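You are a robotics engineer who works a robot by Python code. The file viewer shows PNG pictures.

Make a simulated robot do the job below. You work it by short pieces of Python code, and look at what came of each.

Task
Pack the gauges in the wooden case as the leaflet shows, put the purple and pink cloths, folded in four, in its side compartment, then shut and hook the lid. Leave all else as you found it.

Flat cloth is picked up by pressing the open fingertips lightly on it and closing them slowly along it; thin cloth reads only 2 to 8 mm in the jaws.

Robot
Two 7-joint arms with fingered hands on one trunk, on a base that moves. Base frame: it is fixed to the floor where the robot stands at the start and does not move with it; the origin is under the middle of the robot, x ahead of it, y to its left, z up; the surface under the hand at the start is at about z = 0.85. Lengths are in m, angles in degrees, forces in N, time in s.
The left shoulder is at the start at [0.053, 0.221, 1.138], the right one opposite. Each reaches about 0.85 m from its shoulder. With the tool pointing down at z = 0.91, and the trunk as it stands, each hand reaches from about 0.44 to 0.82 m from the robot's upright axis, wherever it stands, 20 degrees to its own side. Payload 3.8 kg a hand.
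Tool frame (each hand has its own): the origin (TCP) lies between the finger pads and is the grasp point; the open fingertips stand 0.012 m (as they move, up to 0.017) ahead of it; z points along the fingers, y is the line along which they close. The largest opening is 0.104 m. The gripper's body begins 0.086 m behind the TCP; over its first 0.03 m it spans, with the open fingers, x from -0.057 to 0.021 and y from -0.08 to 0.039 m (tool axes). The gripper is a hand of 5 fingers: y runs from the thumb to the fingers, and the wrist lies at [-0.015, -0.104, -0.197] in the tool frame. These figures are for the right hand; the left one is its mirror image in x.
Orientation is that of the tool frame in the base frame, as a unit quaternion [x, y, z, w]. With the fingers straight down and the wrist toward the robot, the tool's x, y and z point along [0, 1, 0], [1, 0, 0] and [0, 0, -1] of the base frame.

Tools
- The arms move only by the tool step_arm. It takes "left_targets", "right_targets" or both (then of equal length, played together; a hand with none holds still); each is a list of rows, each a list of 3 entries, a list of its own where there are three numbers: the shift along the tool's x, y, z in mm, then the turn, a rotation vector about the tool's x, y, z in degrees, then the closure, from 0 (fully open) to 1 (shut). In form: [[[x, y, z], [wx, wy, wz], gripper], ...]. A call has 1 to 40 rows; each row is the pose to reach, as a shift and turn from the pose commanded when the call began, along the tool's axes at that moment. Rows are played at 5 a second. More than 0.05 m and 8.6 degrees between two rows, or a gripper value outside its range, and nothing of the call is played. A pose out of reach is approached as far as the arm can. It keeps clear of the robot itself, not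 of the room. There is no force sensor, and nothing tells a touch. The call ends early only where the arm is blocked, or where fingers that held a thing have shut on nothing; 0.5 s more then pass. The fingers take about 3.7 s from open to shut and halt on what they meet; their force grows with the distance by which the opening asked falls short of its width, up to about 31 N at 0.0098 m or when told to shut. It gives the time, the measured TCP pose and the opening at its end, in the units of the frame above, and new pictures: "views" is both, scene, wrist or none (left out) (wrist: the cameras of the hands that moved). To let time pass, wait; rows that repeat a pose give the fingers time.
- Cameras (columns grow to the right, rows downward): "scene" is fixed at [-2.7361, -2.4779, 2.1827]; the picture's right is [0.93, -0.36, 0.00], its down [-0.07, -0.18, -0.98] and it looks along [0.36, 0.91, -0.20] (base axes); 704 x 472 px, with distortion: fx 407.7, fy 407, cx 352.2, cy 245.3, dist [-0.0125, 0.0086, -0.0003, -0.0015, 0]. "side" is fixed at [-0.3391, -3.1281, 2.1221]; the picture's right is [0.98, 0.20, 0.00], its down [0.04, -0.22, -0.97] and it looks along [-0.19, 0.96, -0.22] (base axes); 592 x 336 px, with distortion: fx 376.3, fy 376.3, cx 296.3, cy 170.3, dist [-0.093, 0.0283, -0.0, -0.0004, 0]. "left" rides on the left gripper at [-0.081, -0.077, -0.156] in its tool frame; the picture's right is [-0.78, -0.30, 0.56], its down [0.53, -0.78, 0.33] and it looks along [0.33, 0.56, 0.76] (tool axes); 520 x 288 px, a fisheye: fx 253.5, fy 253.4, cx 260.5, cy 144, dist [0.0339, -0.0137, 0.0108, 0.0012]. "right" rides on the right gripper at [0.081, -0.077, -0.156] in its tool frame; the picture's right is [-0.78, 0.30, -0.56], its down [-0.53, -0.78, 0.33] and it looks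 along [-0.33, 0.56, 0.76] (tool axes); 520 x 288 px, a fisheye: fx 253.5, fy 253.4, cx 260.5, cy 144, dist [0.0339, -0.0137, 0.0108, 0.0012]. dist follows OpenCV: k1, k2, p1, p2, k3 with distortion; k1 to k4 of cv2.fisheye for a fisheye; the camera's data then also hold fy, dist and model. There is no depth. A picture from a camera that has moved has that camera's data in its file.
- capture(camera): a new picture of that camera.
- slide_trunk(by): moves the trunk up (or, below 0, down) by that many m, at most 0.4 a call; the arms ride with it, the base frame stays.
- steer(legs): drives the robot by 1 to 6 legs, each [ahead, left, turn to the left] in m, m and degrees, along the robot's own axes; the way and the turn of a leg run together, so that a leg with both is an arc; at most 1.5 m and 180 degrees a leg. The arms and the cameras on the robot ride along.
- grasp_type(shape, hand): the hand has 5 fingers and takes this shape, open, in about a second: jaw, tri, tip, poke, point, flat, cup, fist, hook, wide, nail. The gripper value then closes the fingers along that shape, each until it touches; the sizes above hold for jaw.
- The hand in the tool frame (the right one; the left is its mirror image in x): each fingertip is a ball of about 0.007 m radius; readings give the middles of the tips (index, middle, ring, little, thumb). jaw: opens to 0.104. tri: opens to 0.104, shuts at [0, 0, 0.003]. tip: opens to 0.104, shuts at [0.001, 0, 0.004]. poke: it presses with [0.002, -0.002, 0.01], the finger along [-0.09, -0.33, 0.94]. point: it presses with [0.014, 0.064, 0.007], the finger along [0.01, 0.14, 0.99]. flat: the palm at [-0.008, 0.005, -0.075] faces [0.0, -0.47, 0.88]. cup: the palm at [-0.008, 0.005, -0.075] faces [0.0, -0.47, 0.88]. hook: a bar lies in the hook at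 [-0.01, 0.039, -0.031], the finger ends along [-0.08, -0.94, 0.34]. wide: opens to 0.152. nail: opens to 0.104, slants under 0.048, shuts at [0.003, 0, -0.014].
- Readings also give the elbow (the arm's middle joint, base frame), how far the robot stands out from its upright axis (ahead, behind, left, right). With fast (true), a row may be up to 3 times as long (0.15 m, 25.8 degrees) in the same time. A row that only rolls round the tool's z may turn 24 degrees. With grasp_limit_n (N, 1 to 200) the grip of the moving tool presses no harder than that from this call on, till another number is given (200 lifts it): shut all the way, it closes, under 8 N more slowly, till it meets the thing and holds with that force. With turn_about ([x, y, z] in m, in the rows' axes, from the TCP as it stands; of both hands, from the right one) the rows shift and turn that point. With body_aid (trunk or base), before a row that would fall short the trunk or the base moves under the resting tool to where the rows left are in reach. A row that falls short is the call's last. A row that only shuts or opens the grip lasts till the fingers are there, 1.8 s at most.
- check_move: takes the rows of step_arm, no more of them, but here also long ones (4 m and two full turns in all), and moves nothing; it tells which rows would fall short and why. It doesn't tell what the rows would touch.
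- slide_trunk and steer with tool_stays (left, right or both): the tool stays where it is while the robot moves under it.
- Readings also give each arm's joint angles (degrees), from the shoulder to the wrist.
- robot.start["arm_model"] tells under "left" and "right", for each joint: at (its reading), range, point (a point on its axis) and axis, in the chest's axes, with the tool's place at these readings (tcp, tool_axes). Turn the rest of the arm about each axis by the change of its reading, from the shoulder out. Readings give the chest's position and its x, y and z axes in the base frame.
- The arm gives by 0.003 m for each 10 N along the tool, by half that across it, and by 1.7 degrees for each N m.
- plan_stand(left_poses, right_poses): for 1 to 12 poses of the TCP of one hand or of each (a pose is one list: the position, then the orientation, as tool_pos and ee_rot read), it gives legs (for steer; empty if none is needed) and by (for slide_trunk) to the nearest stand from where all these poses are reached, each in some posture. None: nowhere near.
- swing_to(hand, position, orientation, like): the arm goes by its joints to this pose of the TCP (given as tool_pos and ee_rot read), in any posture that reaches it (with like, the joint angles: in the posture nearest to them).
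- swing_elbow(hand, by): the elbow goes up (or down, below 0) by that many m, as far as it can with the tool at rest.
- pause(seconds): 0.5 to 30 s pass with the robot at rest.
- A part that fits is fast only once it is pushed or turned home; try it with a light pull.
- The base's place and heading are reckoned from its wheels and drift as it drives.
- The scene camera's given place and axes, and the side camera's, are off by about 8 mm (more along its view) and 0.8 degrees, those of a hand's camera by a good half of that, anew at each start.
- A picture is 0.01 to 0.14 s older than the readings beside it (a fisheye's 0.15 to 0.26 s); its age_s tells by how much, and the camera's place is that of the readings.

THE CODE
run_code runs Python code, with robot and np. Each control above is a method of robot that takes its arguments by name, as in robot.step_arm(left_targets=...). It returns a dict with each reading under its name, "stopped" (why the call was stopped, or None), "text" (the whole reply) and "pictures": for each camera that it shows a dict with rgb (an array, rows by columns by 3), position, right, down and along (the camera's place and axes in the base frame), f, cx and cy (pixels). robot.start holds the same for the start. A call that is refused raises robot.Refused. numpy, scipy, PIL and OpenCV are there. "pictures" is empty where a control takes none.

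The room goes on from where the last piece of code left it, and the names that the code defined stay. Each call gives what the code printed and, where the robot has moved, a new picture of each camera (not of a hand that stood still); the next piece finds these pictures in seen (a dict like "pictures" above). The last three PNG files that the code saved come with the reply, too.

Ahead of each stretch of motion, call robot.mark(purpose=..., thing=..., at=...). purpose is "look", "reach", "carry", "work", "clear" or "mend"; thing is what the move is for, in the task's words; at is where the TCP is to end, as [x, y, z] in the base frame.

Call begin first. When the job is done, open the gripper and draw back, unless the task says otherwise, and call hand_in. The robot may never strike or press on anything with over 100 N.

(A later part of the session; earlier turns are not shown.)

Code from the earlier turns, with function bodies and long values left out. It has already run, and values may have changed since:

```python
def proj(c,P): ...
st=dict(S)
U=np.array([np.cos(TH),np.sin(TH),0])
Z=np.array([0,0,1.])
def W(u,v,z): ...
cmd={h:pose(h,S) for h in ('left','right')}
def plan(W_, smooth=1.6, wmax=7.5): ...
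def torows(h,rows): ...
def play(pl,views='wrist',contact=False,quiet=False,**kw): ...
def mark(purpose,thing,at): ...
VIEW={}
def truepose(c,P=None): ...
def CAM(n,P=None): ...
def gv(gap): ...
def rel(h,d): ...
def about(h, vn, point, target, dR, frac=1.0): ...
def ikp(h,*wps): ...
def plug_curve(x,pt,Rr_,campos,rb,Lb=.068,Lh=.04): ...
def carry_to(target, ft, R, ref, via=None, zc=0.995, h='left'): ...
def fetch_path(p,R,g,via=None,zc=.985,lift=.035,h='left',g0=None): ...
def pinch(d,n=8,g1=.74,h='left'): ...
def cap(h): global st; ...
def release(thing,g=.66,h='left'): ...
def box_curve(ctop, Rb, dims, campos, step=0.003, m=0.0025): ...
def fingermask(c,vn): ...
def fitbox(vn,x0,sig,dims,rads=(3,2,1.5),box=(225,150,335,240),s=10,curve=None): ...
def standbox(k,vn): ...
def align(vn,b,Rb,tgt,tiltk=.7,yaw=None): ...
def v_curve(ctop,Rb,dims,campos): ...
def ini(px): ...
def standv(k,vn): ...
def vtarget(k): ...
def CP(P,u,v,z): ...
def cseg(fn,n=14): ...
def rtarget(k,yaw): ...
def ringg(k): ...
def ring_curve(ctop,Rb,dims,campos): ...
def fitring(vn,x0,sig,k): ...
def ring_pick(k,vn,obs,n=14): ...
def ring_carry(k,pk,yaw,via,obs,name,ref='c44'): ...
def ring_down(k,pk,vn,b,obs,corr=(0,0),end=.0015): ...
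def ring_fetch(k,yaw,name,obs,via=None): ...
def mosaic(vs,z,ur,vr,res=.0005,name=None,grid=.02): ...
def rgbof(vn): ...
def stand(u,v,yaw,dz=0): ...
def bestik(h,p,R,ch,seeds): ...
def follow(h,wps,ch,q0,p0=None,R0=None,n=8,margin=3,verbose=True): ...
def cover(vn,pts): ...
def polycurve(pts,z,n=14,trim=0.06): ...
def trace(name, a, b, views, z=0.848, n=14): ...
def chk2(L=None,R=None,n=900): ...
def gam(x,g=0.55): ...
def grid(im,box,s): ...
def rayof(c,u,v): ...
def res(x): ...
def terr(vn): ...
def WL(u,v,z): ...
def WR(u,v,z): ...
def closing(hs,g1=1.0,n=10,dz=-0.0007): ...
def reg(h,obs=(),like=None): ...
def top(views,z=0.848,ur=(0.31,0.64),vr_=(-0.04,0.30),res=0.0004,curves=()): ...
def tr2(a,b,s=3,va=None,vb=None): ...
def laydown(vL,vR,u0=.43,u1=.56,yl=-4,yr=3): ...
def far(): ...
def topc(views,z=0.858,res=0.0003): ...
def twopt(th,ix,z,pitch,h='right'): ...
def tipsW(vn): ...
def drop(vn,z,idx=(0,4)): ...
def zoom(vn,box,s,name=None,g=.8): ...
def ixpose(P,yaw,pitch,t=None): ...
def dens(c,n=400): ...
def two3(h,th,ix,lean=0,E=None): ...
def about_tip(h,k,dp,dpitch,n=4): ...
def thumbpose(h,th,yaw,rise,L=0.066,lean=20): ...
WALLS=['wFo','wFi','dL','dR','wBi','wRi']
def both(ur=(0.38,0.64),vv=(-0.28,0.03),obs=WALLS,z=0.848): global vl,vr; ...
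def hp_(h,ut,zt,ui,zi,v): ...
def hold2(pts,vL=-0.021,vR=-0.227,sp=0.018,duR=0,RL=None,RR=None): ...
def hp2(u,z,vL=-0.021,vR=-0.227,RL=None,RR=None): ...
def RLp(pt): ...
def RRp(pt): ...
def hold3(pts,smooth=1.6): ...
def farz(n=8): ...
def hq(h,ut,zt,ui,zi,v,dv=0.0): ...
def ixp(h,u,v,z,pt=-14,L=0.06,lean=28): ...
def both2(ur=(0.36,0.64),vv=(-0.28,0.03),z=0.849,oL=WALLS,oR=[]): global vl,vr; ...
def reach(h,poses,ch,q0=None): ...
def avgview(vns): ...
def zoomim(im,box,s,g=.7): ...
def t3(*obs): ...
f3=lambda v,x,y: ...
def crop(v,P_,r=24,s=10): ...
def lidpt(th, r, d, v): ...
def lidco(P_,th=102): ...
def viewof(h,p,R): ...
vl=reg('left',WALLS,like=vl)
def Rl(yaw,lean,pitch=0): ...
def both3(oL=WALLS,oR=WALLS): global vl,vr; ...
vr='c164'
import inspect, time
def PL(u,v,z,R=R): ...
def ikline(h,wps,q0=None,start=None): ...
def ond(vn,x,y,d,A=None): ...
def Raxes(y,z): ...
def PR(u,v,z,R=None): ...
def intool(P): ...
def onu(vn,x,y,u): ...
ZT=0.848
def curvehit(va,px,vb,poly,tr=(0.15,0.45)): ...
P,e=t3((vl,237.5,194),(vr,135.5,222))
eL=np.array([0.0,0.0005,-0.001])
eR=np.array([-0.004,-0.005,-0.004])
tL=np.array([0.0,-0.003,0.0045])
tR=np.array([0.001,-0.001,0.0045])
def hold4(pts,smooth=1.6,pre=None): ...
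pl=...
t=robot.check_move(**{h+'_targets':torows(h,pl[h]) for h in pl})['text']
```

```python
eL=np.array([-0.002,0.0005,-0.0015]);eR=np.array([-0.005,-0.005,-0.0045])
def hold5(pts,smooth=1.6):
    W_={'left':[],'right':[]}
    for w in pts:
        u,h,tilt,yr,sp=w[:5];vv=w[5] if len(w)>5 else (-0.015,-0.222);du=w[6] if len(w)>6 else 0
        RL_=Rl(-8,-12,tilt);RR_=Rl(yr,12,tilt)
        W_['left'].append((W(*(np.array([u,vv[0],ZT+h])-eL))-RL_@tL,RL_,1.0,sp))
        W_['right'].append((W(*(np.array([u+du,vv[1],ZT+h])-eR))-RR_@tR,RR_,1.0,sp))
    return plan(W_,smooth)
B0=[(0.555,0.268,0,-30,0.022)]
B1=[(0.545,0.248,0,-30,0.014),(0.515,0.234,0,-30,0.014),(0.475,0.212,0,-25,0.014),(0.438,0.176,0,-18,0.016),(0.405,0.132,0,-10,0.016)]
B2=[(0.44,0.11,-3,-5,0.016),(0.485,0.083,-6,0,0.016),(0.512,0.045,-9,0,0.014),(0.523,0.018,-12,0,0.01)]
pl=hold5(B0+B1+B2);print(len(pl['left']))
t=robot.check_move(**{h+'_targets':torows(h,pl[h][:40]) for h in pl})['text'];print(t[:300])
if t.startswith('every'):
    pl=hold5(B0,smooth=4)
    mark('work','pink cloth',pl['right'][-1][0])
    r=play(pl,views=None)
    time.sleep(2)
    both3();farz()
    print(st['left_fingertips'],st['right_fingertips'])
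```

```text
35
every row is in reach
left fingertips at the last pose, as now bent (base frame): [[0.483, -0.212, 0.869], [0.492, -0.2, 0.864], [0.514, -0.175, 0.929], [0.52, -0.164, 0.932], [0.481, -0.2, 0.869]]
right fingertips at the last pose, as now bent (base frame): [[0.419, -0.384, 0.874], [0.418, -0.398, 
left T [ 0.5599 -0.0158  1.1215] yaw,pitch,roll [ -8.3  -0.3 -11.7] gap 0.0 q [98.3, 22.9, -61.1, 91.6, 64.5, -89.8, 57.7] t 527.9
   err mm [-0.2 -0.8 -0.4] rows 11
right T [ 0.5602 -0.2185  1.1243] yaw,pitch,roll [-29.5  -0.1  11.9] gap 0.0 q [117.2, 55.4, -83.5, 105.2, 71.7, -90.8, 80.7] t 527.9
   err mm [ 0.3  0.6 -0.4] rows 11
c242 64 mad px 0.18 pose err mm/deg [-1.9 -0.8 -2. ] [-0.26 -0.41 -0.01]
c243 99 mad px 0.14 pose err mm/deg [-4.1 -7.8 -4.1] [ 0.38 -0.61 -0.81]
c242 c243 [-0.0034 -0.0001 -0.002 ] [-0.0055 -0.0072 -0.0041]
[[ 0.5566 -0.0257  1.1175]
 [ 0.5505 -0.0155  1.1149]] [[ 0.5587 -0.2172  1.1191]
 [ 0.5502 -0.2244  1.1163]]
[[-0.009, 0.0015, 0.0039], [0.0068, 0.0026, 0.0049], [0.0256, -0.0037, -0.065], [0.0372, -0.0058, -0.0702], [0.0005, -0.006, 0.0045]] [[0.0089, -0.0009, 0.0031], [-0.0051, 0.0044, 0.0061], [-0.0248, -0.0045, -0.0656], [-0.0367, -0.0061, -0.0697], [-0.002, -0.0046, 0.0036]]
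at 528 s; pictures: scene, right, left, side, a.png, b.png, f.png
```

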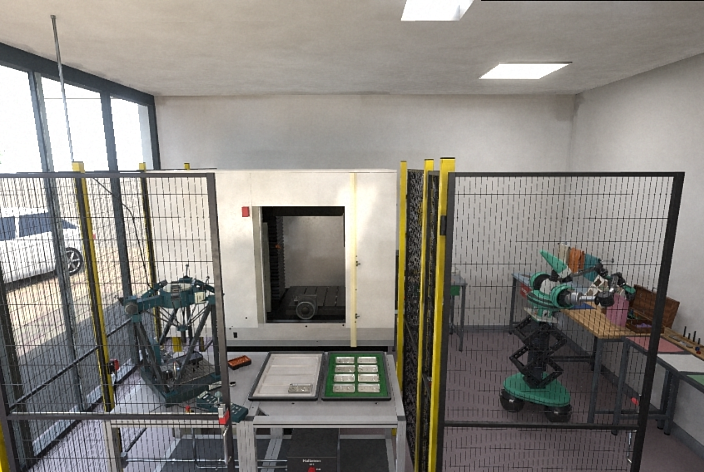

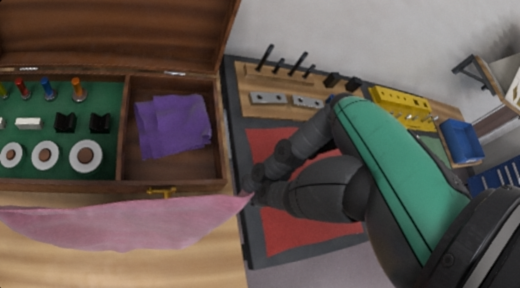

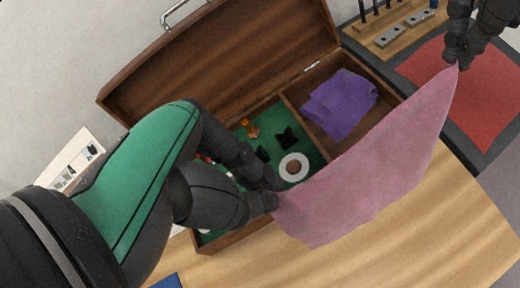

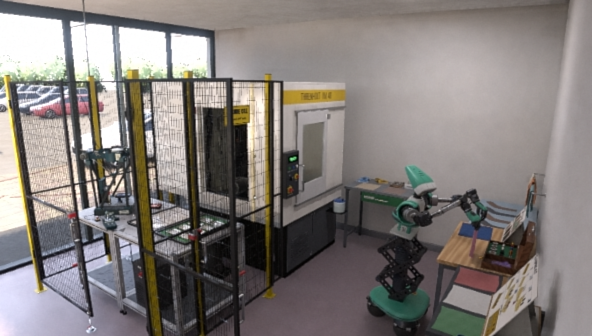

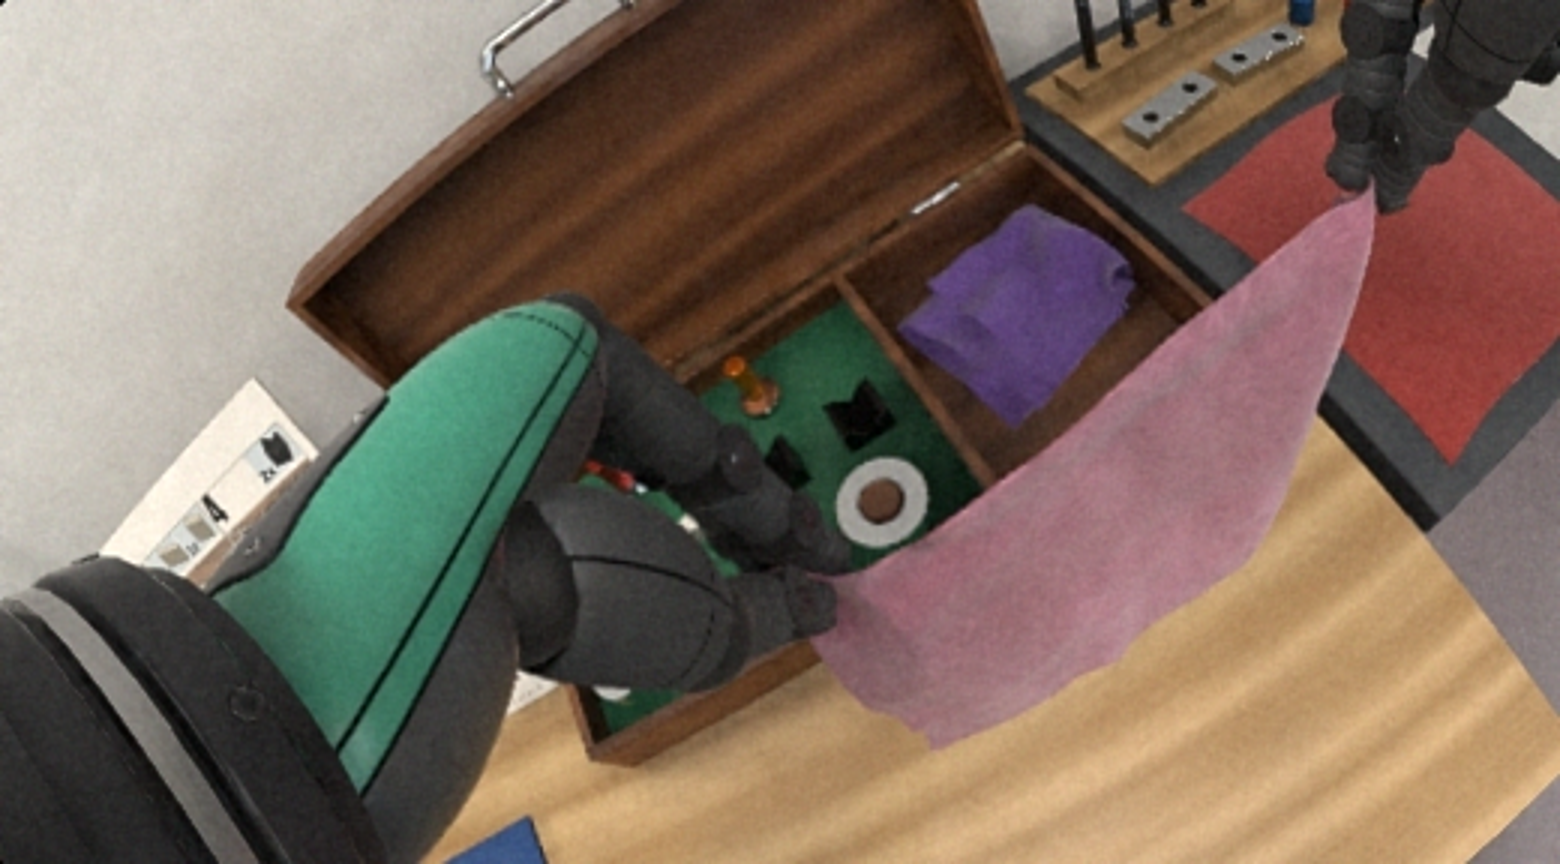

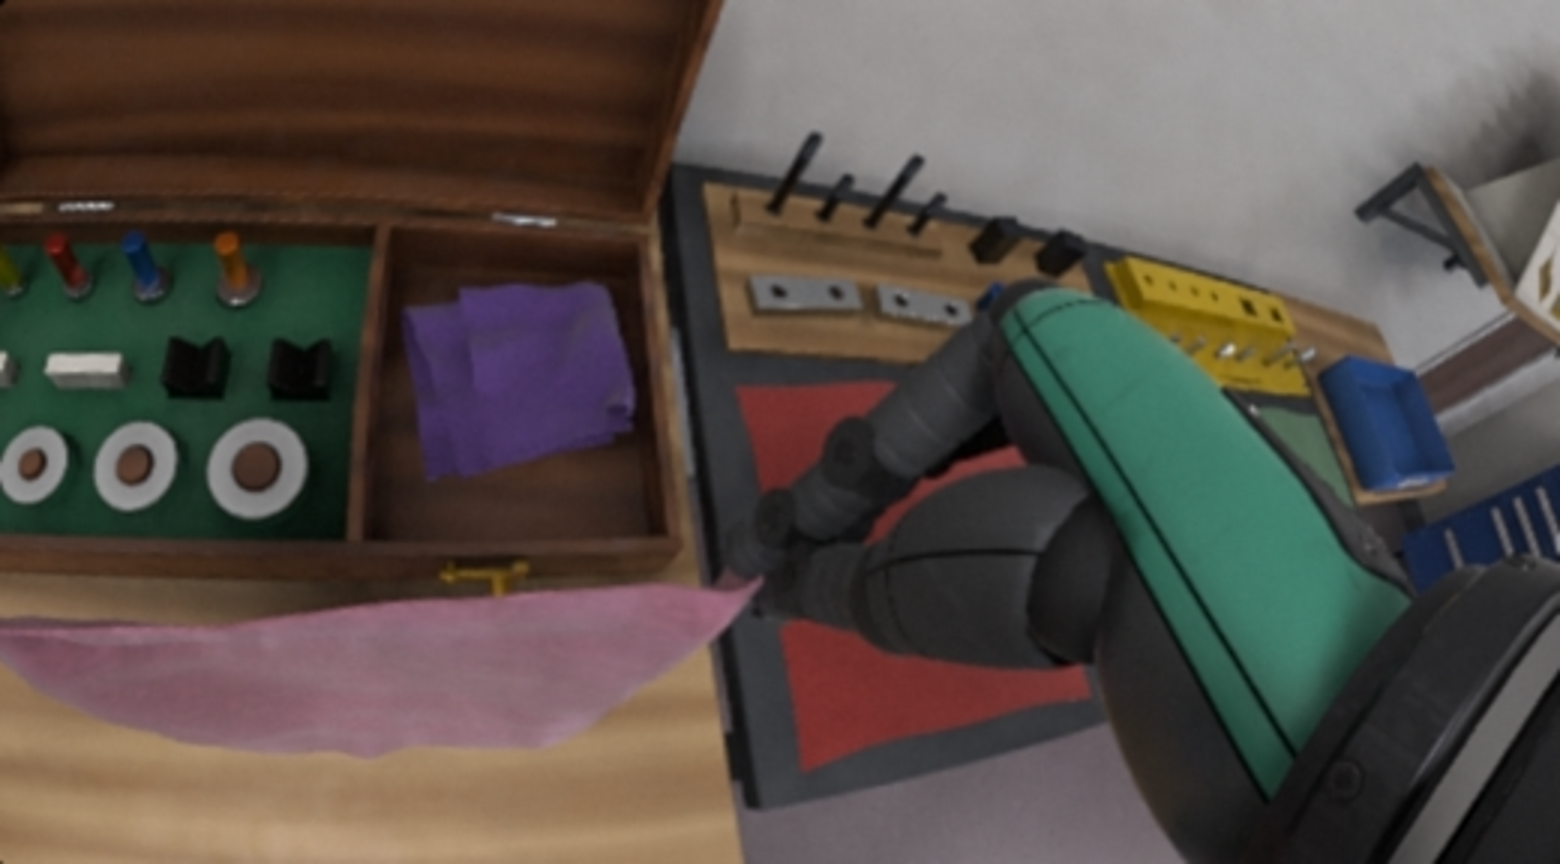

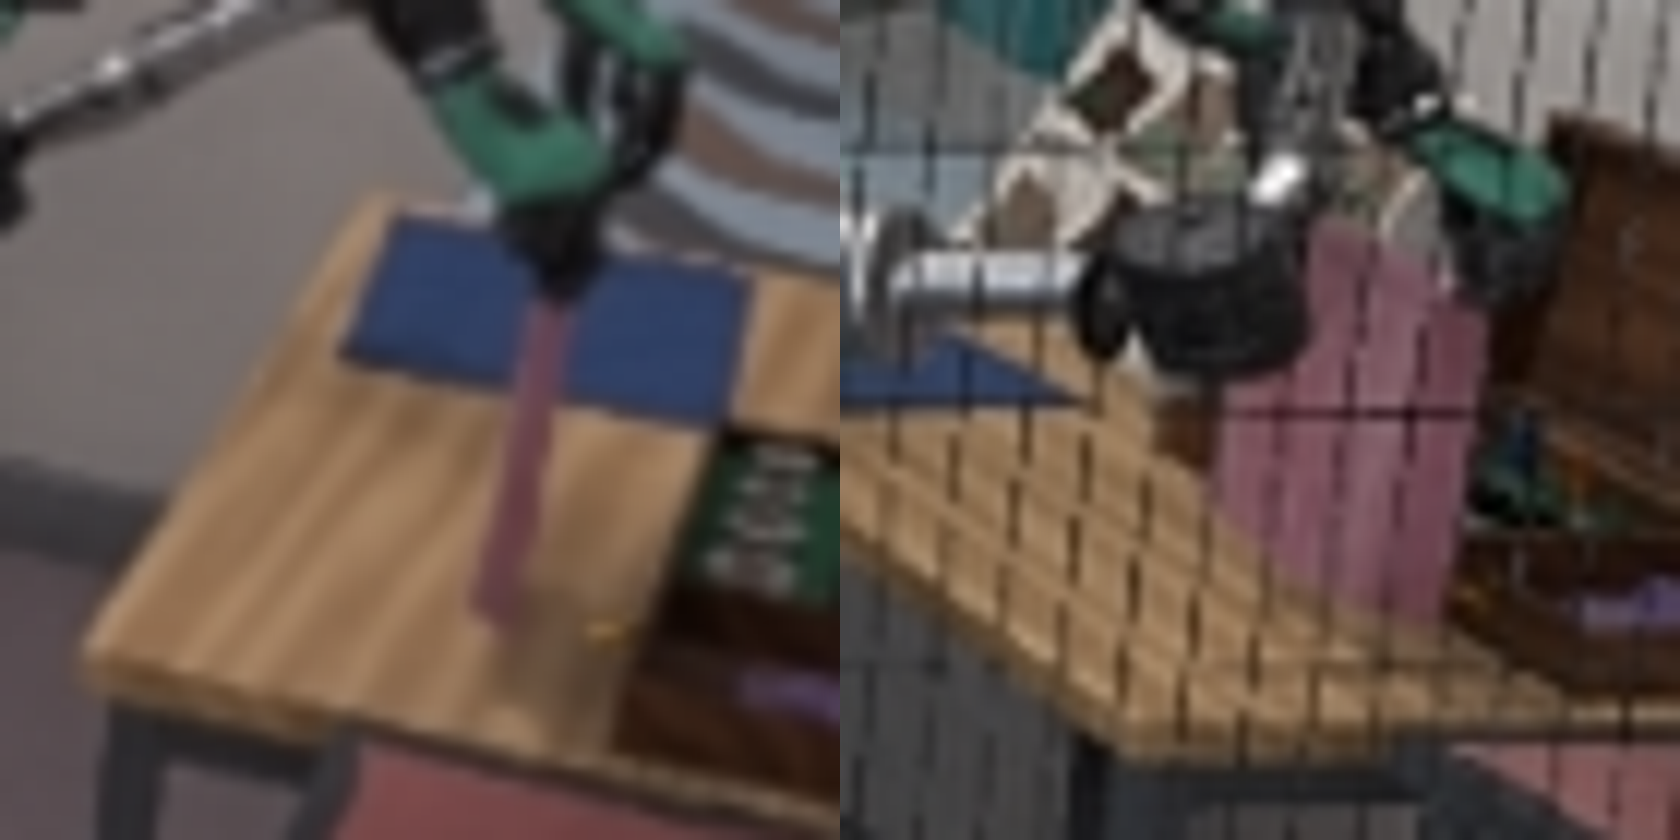

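```python
pl=hold5(B1)
mark('work','pink cloth',pl['right'][-1][0])
r=play(pl,views=None)
time.sleep(1)
both2(ur=(0.34,0.62),vv=(-0.29,0.05),oL=WALLS,oR=WALLS)
print(st['left_fingertips'],st['right_fingertips'])
```

```text
left T [ 0.4101 -0.0152  0.9858] yaw,pitch,roll [ -8.2   0.2 -12.2] gap 0.0 q [83.0, 36.5, -69.7, 131.8, 51.9, -90.1, 83.3] t 532.1
   err mm [-0.  -0.2 -0.1] rows 16
right T [ 0.4131 -0.2181  0.9889] yaw,pitch,roll [-10.1  -0.2  12.2] gap 0.0 q [105.7, 87.3, -88.4, 143.7, 66.6, -71.2, 74.8] t 532.1
   err mm [2.5 0.9 0.2] rows 16
c244 76 mad px 0.15 pose err mm/deg [-1.2 -0.7 -2.2] [-0.2  -0.5  -0.01]
c245 67 mad px 0.21 pose err mm/deg [-3.4 -6.8 -5.5] [ 0.51 -0.47 -0.72]
c244 c245 [-0.0027 -0.0002 -0.0022] [-0.0047 -0.0062 -0.0055]
[[ 0.4092 -0.215   0.9824]
 [ 0.4031 -0.225   0.979 ]]
[[-0.009, 0.0015, 0.0039], [0.0068, 0.0026, 0.0049], [0.0256, -0.0037, -0.065], [0.0372, -0.0058, -0.0702], [0.0005, -0.006, 0.0045]] [[0.0089, -0.0009, 0.0031], [-0.0051, 0.0044, 0.0061], [-0.0248, -0.0045, -0.0656], [-0.0367, -0.0061, -0.0697], [-0.0026, -0.0051, 0.004]]
at 532 s; pictures: scene, right, left, side, a.png, b.png, c.png
```

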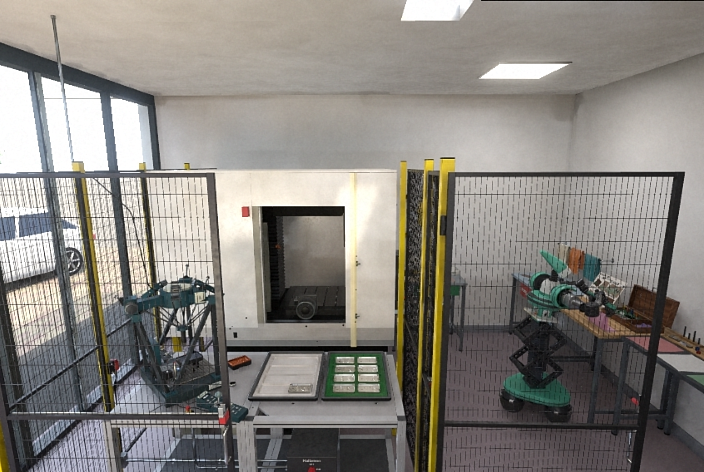

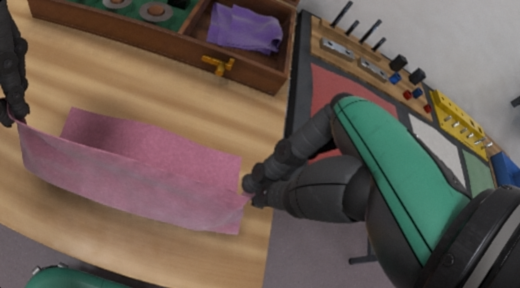

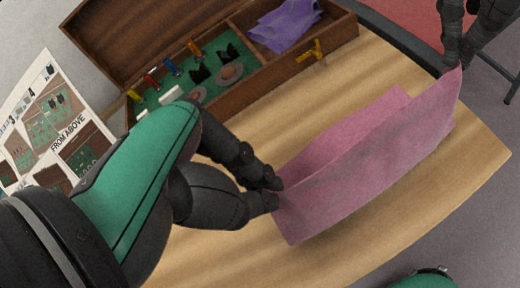

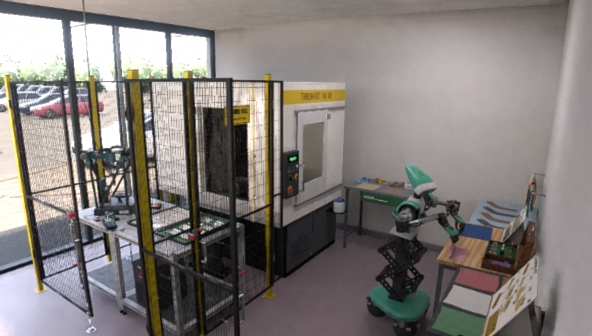

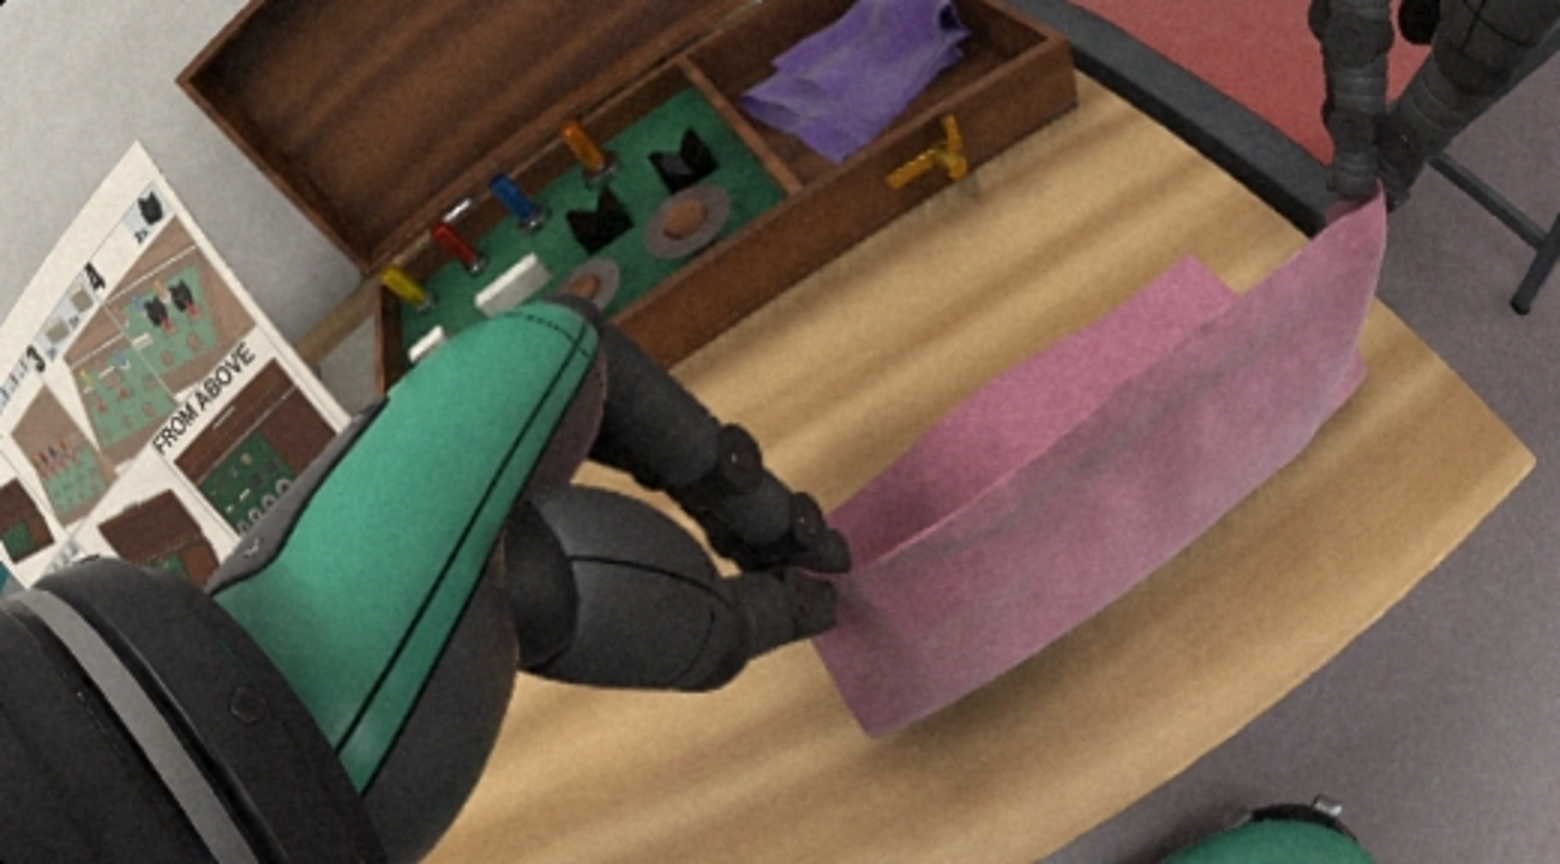

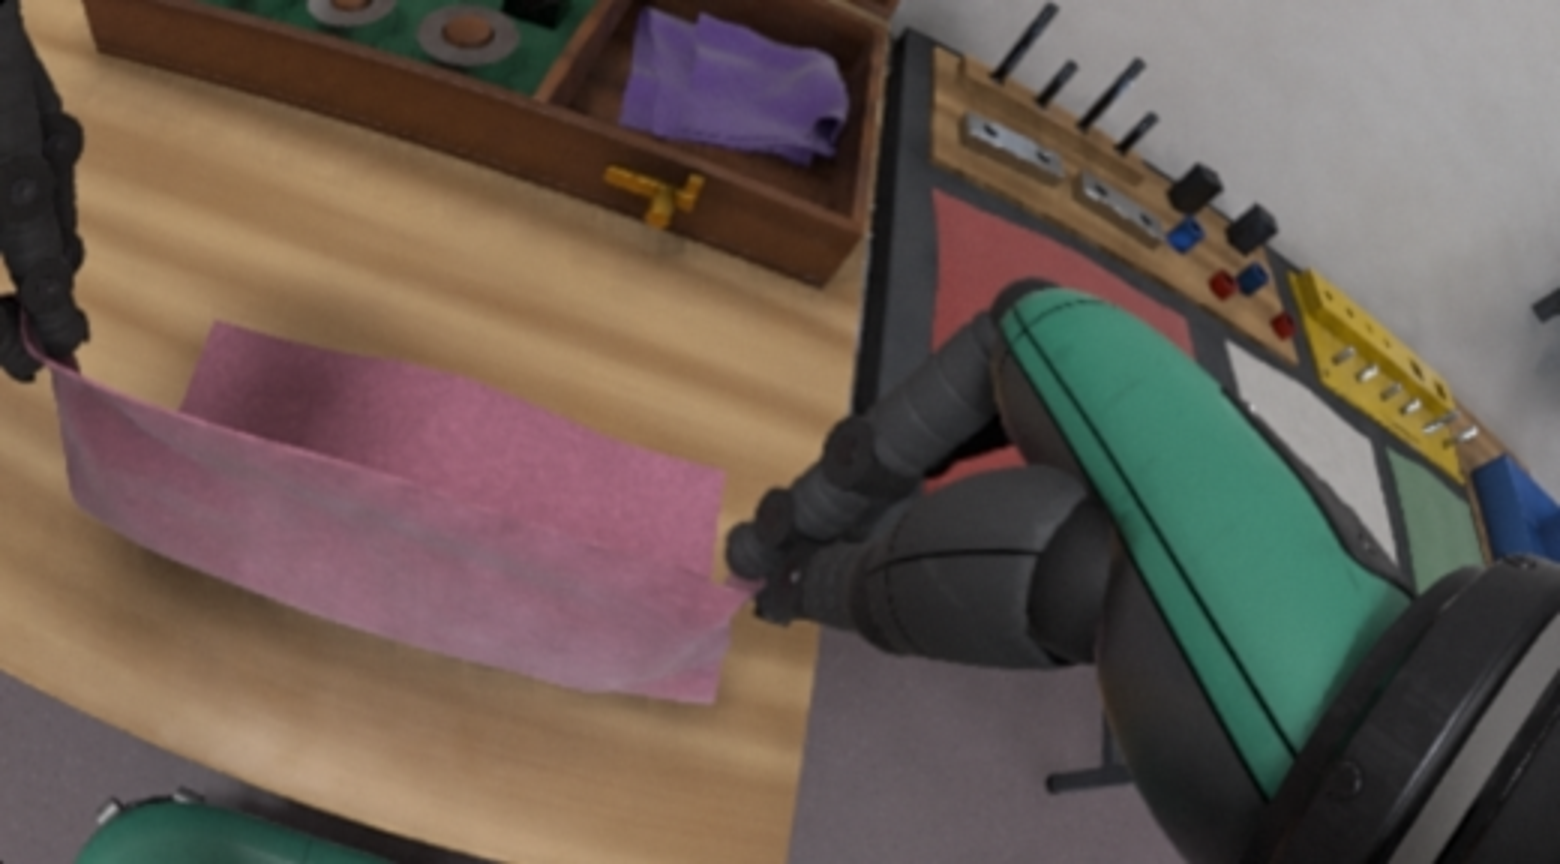

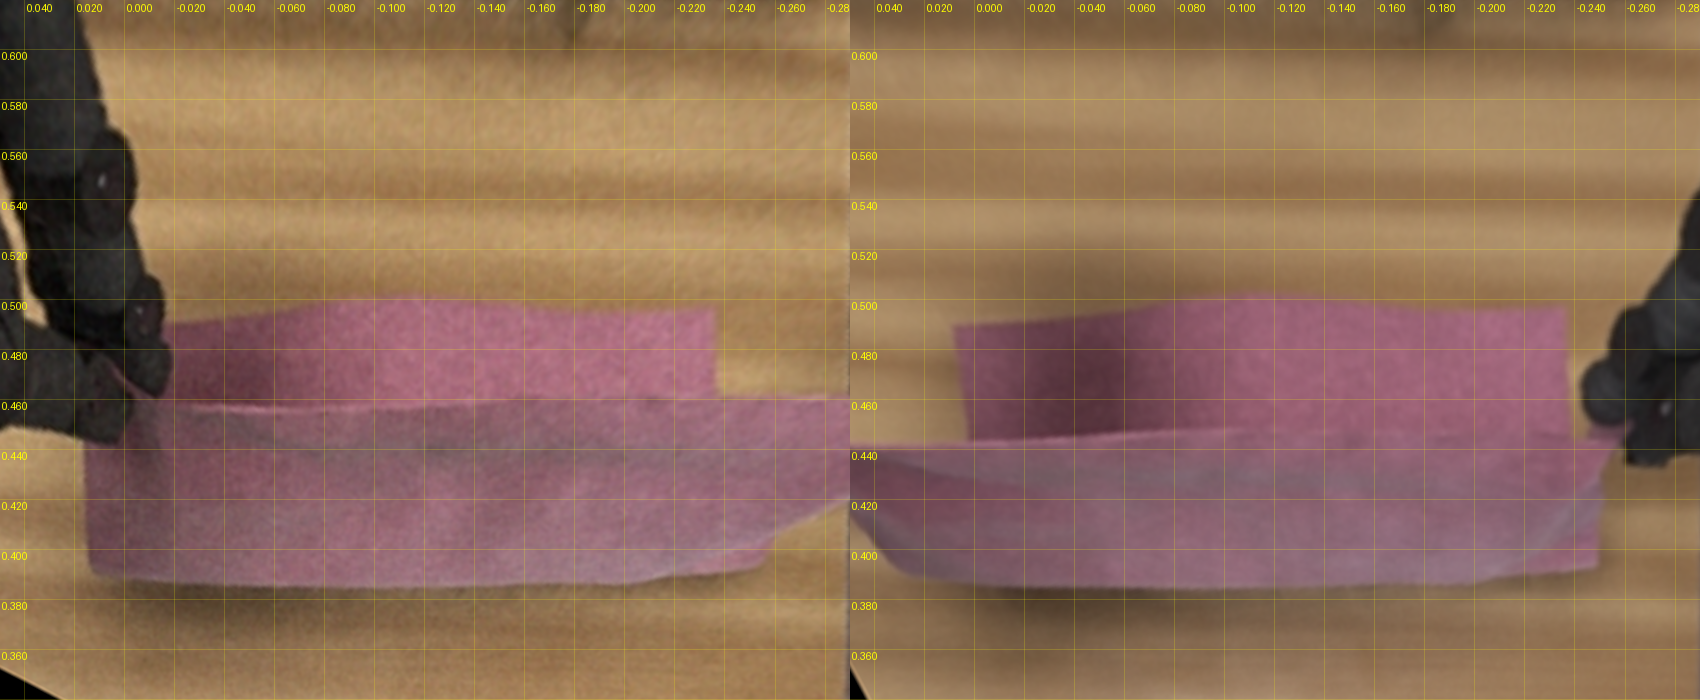

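```python
B2=[(0.412,0.102,-2,-5,0.014,(-0.014,-0.222),0.004),(0.44,0.075,-5,0,0.014,(-0.013,-0.222),0.007),(0.463,0.045,-8,0,0.014,(-0.012,-0.222),0.009),(0.476,0.022,-12,0,0.01,(-0.011,-0.222),0.010)]
pl=hold5(B2);print(len(pl['left']))
t=robot.check_move(**{h+'_targets':torows(h,pl[h][:40]) for h in pl})['text'];print(t[:200])
if t.startswith('every'):
    mark('work','pink cloth',pl['right'][-1][0])
    r=play(pl,views=None)
    time.sleep(1)
    both2(ur=(0.33,0.57),vv=(-0.29,0.05),oL=WALLS,oR=WALLS)
    print(tipsW(vl)[[0,1,4]],tipsW(vr)[[0,1,4]])
```

```text
13
every row is in reach
left fingertips at the last pose, as now bent (base frame): [[0.442, -0.192, 0.873], [0.451, -0.18, 0.868], [0.473, -0.155, 0.933], [0.478, -0.143, 0.936], [0.439, -0.18, 0.873]]
left T [ 0.4823 -0.0113  0.8759] yaw,pitch,roll [-10.3 -11.6 -12.4] gap 0.0 q [76.0, 33.2, -75.3, 108.1, 55.0, -76.0, 67.3] t 535.3
   err mm [ 0.3 -0.1  0.7] rows 13
right T [ 0.491  -0.2185  0.8792] yaw,pitch,roll [  2.2 -11.2  12.1] gap 0.0 q [97.3, 70.7, -98.0, 115.7, 73.4, -56.3, 52.8] t 535.3
   err mm [-1.9  0.3  0.8] rows 13
c246 42 mad px 0.21 pose err mm/deg [ 0.2 -1.  -1.8] [-0.01 -0.36 -0.18]
c247 20 mad px 0.14 pose err mm/deg [-3.7 -7.2 -5.7] [ 0.54 -0.46 -0.75]
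c246 c247 [-0.0013 -0.0004 -0.0018] [-0.005  -0.0066 -0.0057]
[[ 0.4847 -0.2158  0.8726]
 [ 0.4809 -0.227   0.8697]]
[[ 0.4803 -0.0214  0.8719]
 [ 0.4833 -0.0064  0.8675]
 [ 0.4743 -0.0109  0.8708]] [[ 0.4847 -0.2158  0.8726]
 [ 0.4891 -0.2287  0.8657]
 [ 0.4809 -0.227   0.8697]]
at 535 s; pictures: scene, right, left, side, a.png, b.png, c.png
```

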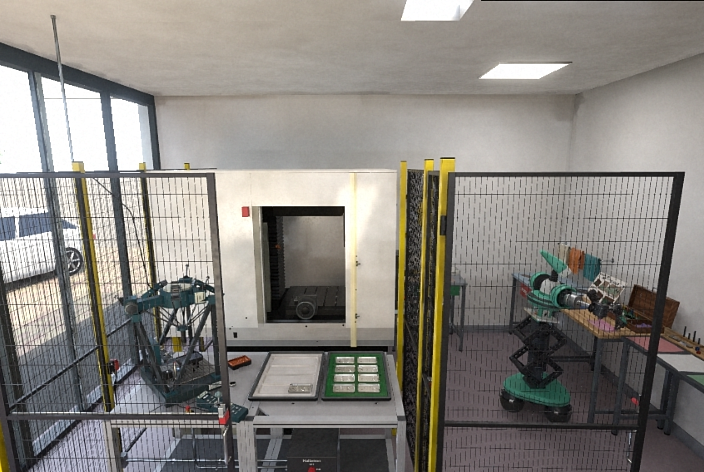

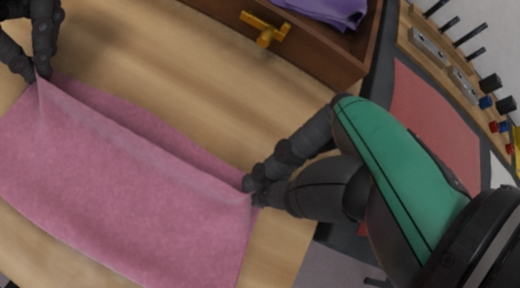

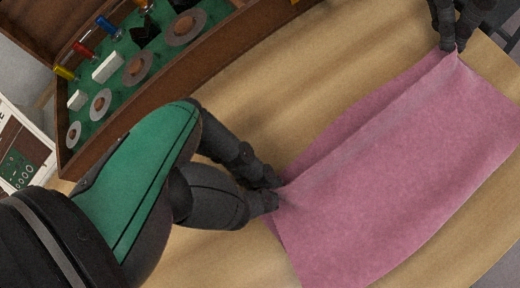

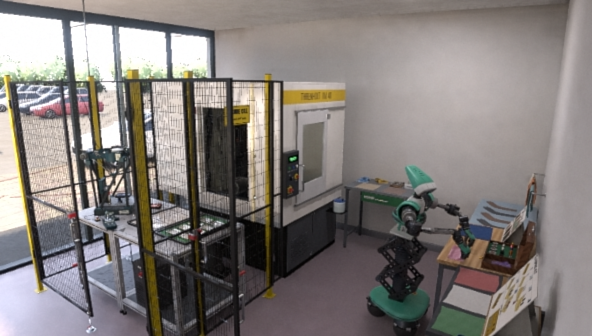

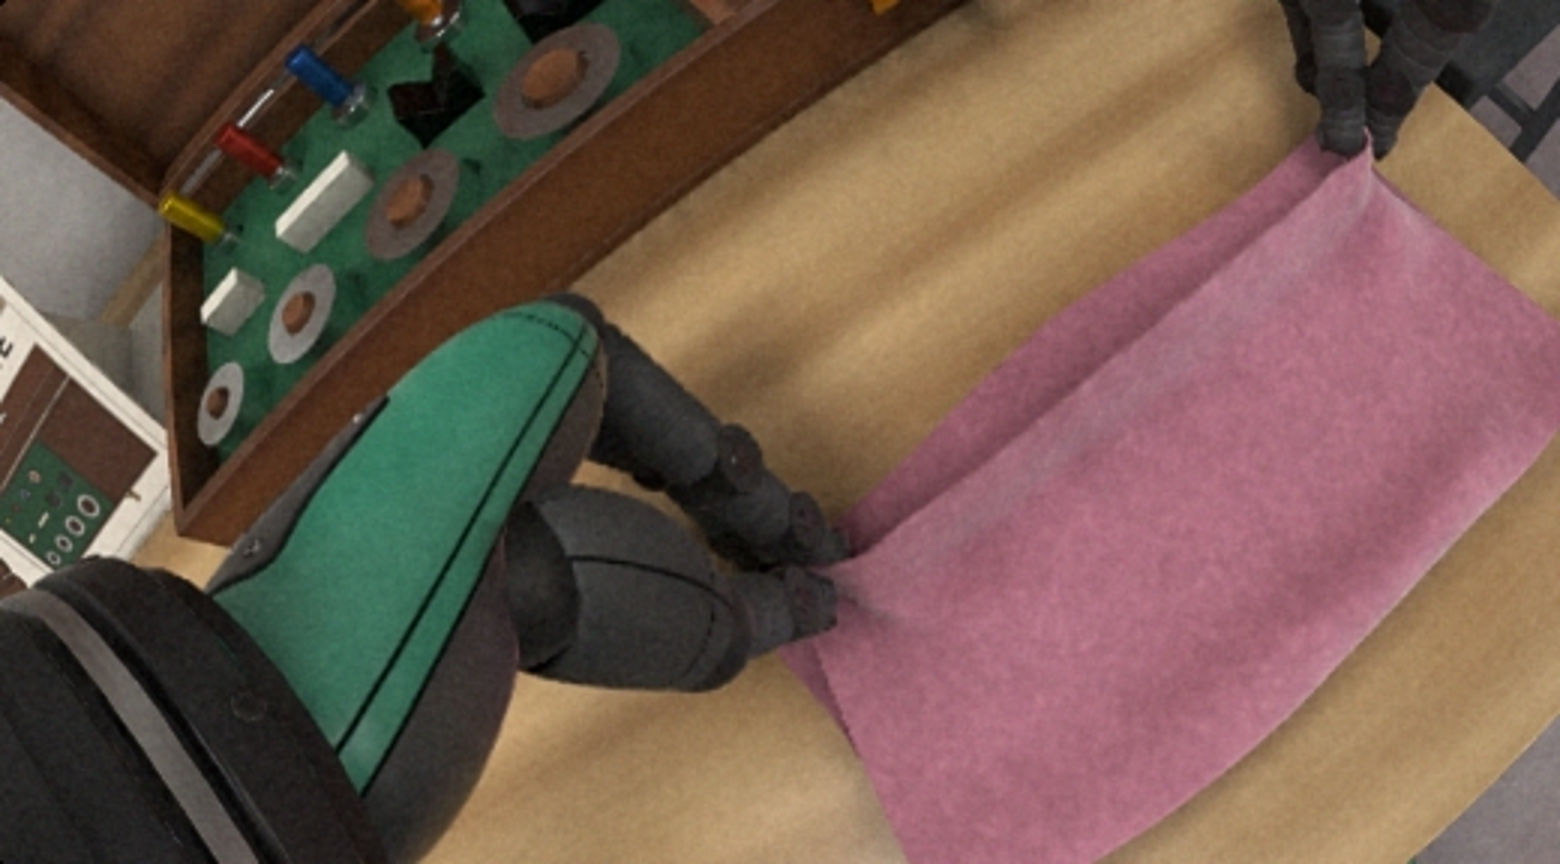

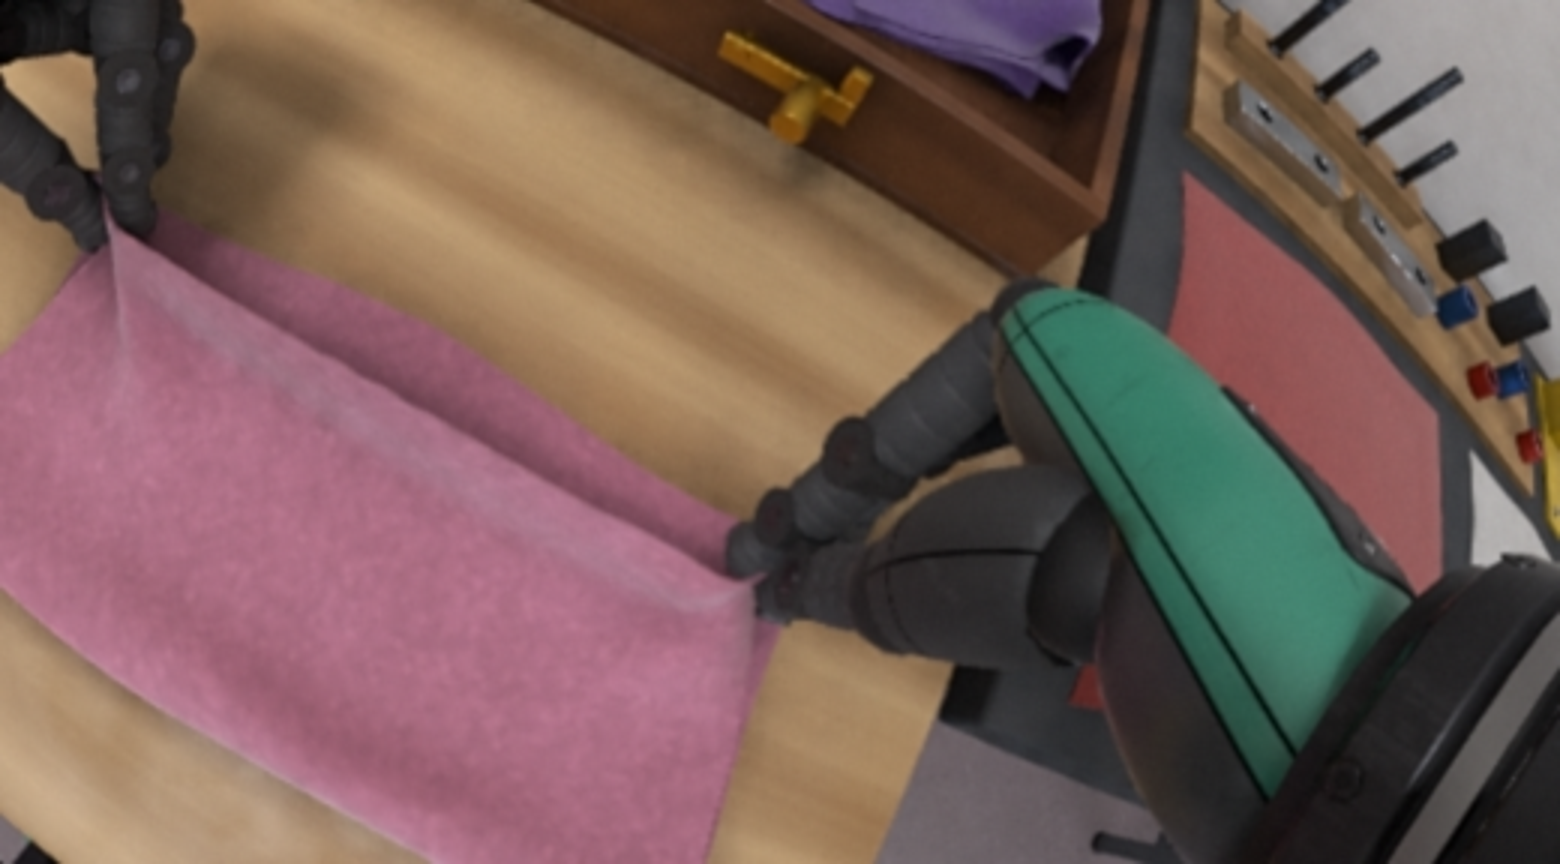

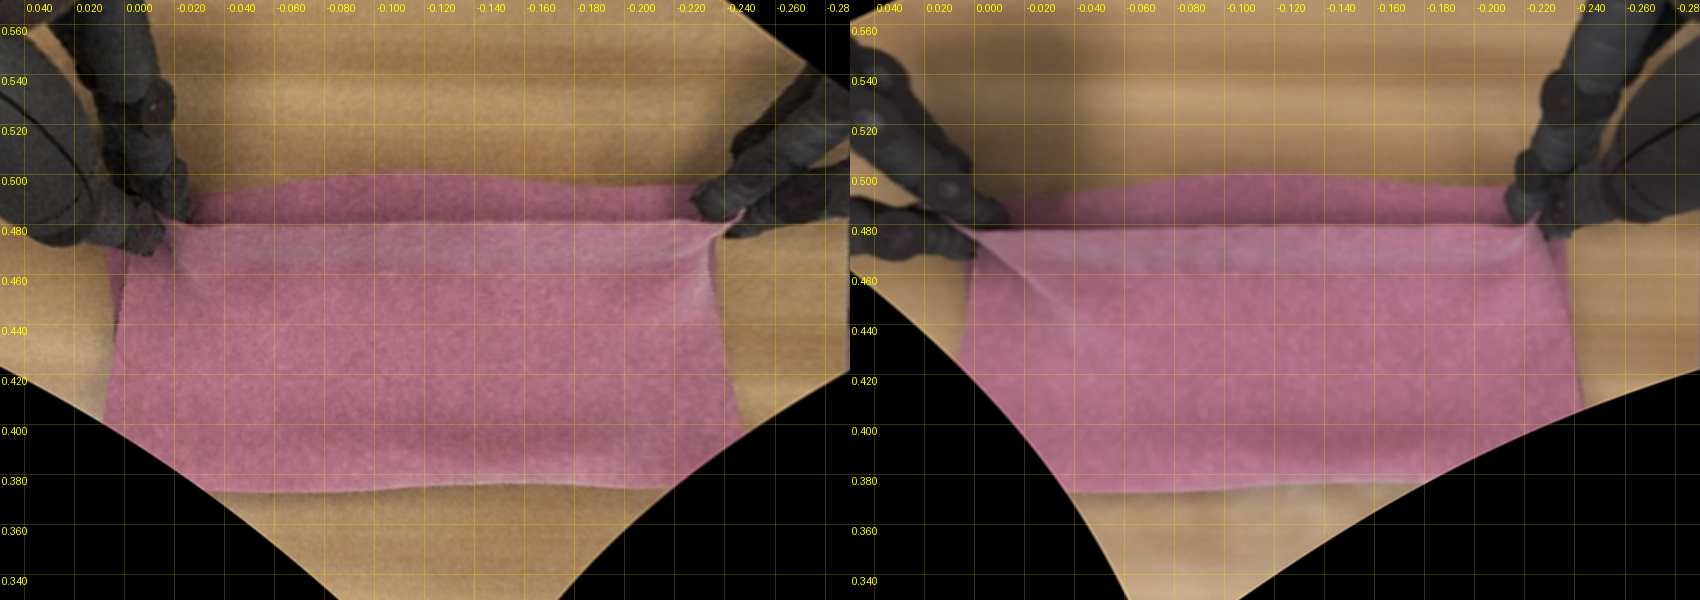

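```python
pl=hold5([(0.483,0.018,-12,0,0.005,(-0.009,-0.224),0.010)],smooth=1.0)
mark('work','pink cloth',pl['right'][-1][0])
(pL,RL_,_),(pR,RR_,_)=pl['left'][-1],pl['right'][-1]
g=gv(0.022)
pl['left']+= [(pL+U*0.004+Z*0.001,RL_,0.90),(pL+U*0.010+Z*0.004,RL_,g),(pL+U*0.012+Z*0.006,RL_,g)]
pl['right']+=[(pR+U*0.004+Z*0.001,RR_,0.90),(pR+U*0.010+Z*0.004,RR_,g),(pR+U*0.012+Z*0.006,RR_,g)]
r=play(pl,views=None,contact=True)
print(st['left_finger_gap'],st['right_finger_gap'])
both2(ur=(0.33,0.57),vv=(-0.29,0.05),oL=WALLS,oR=WALLS)
```

```text
left T [ 0.5013 -0.0089  0.8763] yaw,pitch,roll [-10.3 -11.5 -12.4] gap 0.0232 q [76.5, 32.1, -74.6, 104.0, 56.0, -75.0, 64.3] t 537.1
   err mm [ 0.4  0.3 -0.9] rows 7
right T [ 0.5119 -0.2212  0.8798] yaw,pitch,roll [  2.7 -11.8  12.2] gap 0.0245 q [97.0, 67.5, -97.1, 110.3, 76.1, -56.4, 49.4] t 537.1
   err mm [-0.1 -0.3 -0.6] rows 7
0.0232 0.0245
c248 46 mad px 0.24 pose err mm/deg [ 0.7 -0.9 -1.8] [ 0.03 -0.31 -0.22]
c249 23 mad px 0.07 pose err mm/deg [-3.2 -7.5 -5.2] [ 0.55 -0.5  -0.83]
c248 c249 [-0.0008 -0.0003 -0.0018] [-0.0046 -0.0069 -0.0052]
[[ 0.525  -0.2177  0.8695]
 [ 0.4874 -0.2269  0.8752]]
at 537 s; pictures: scene, right, left, side, a.png, b.png, c.png
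```

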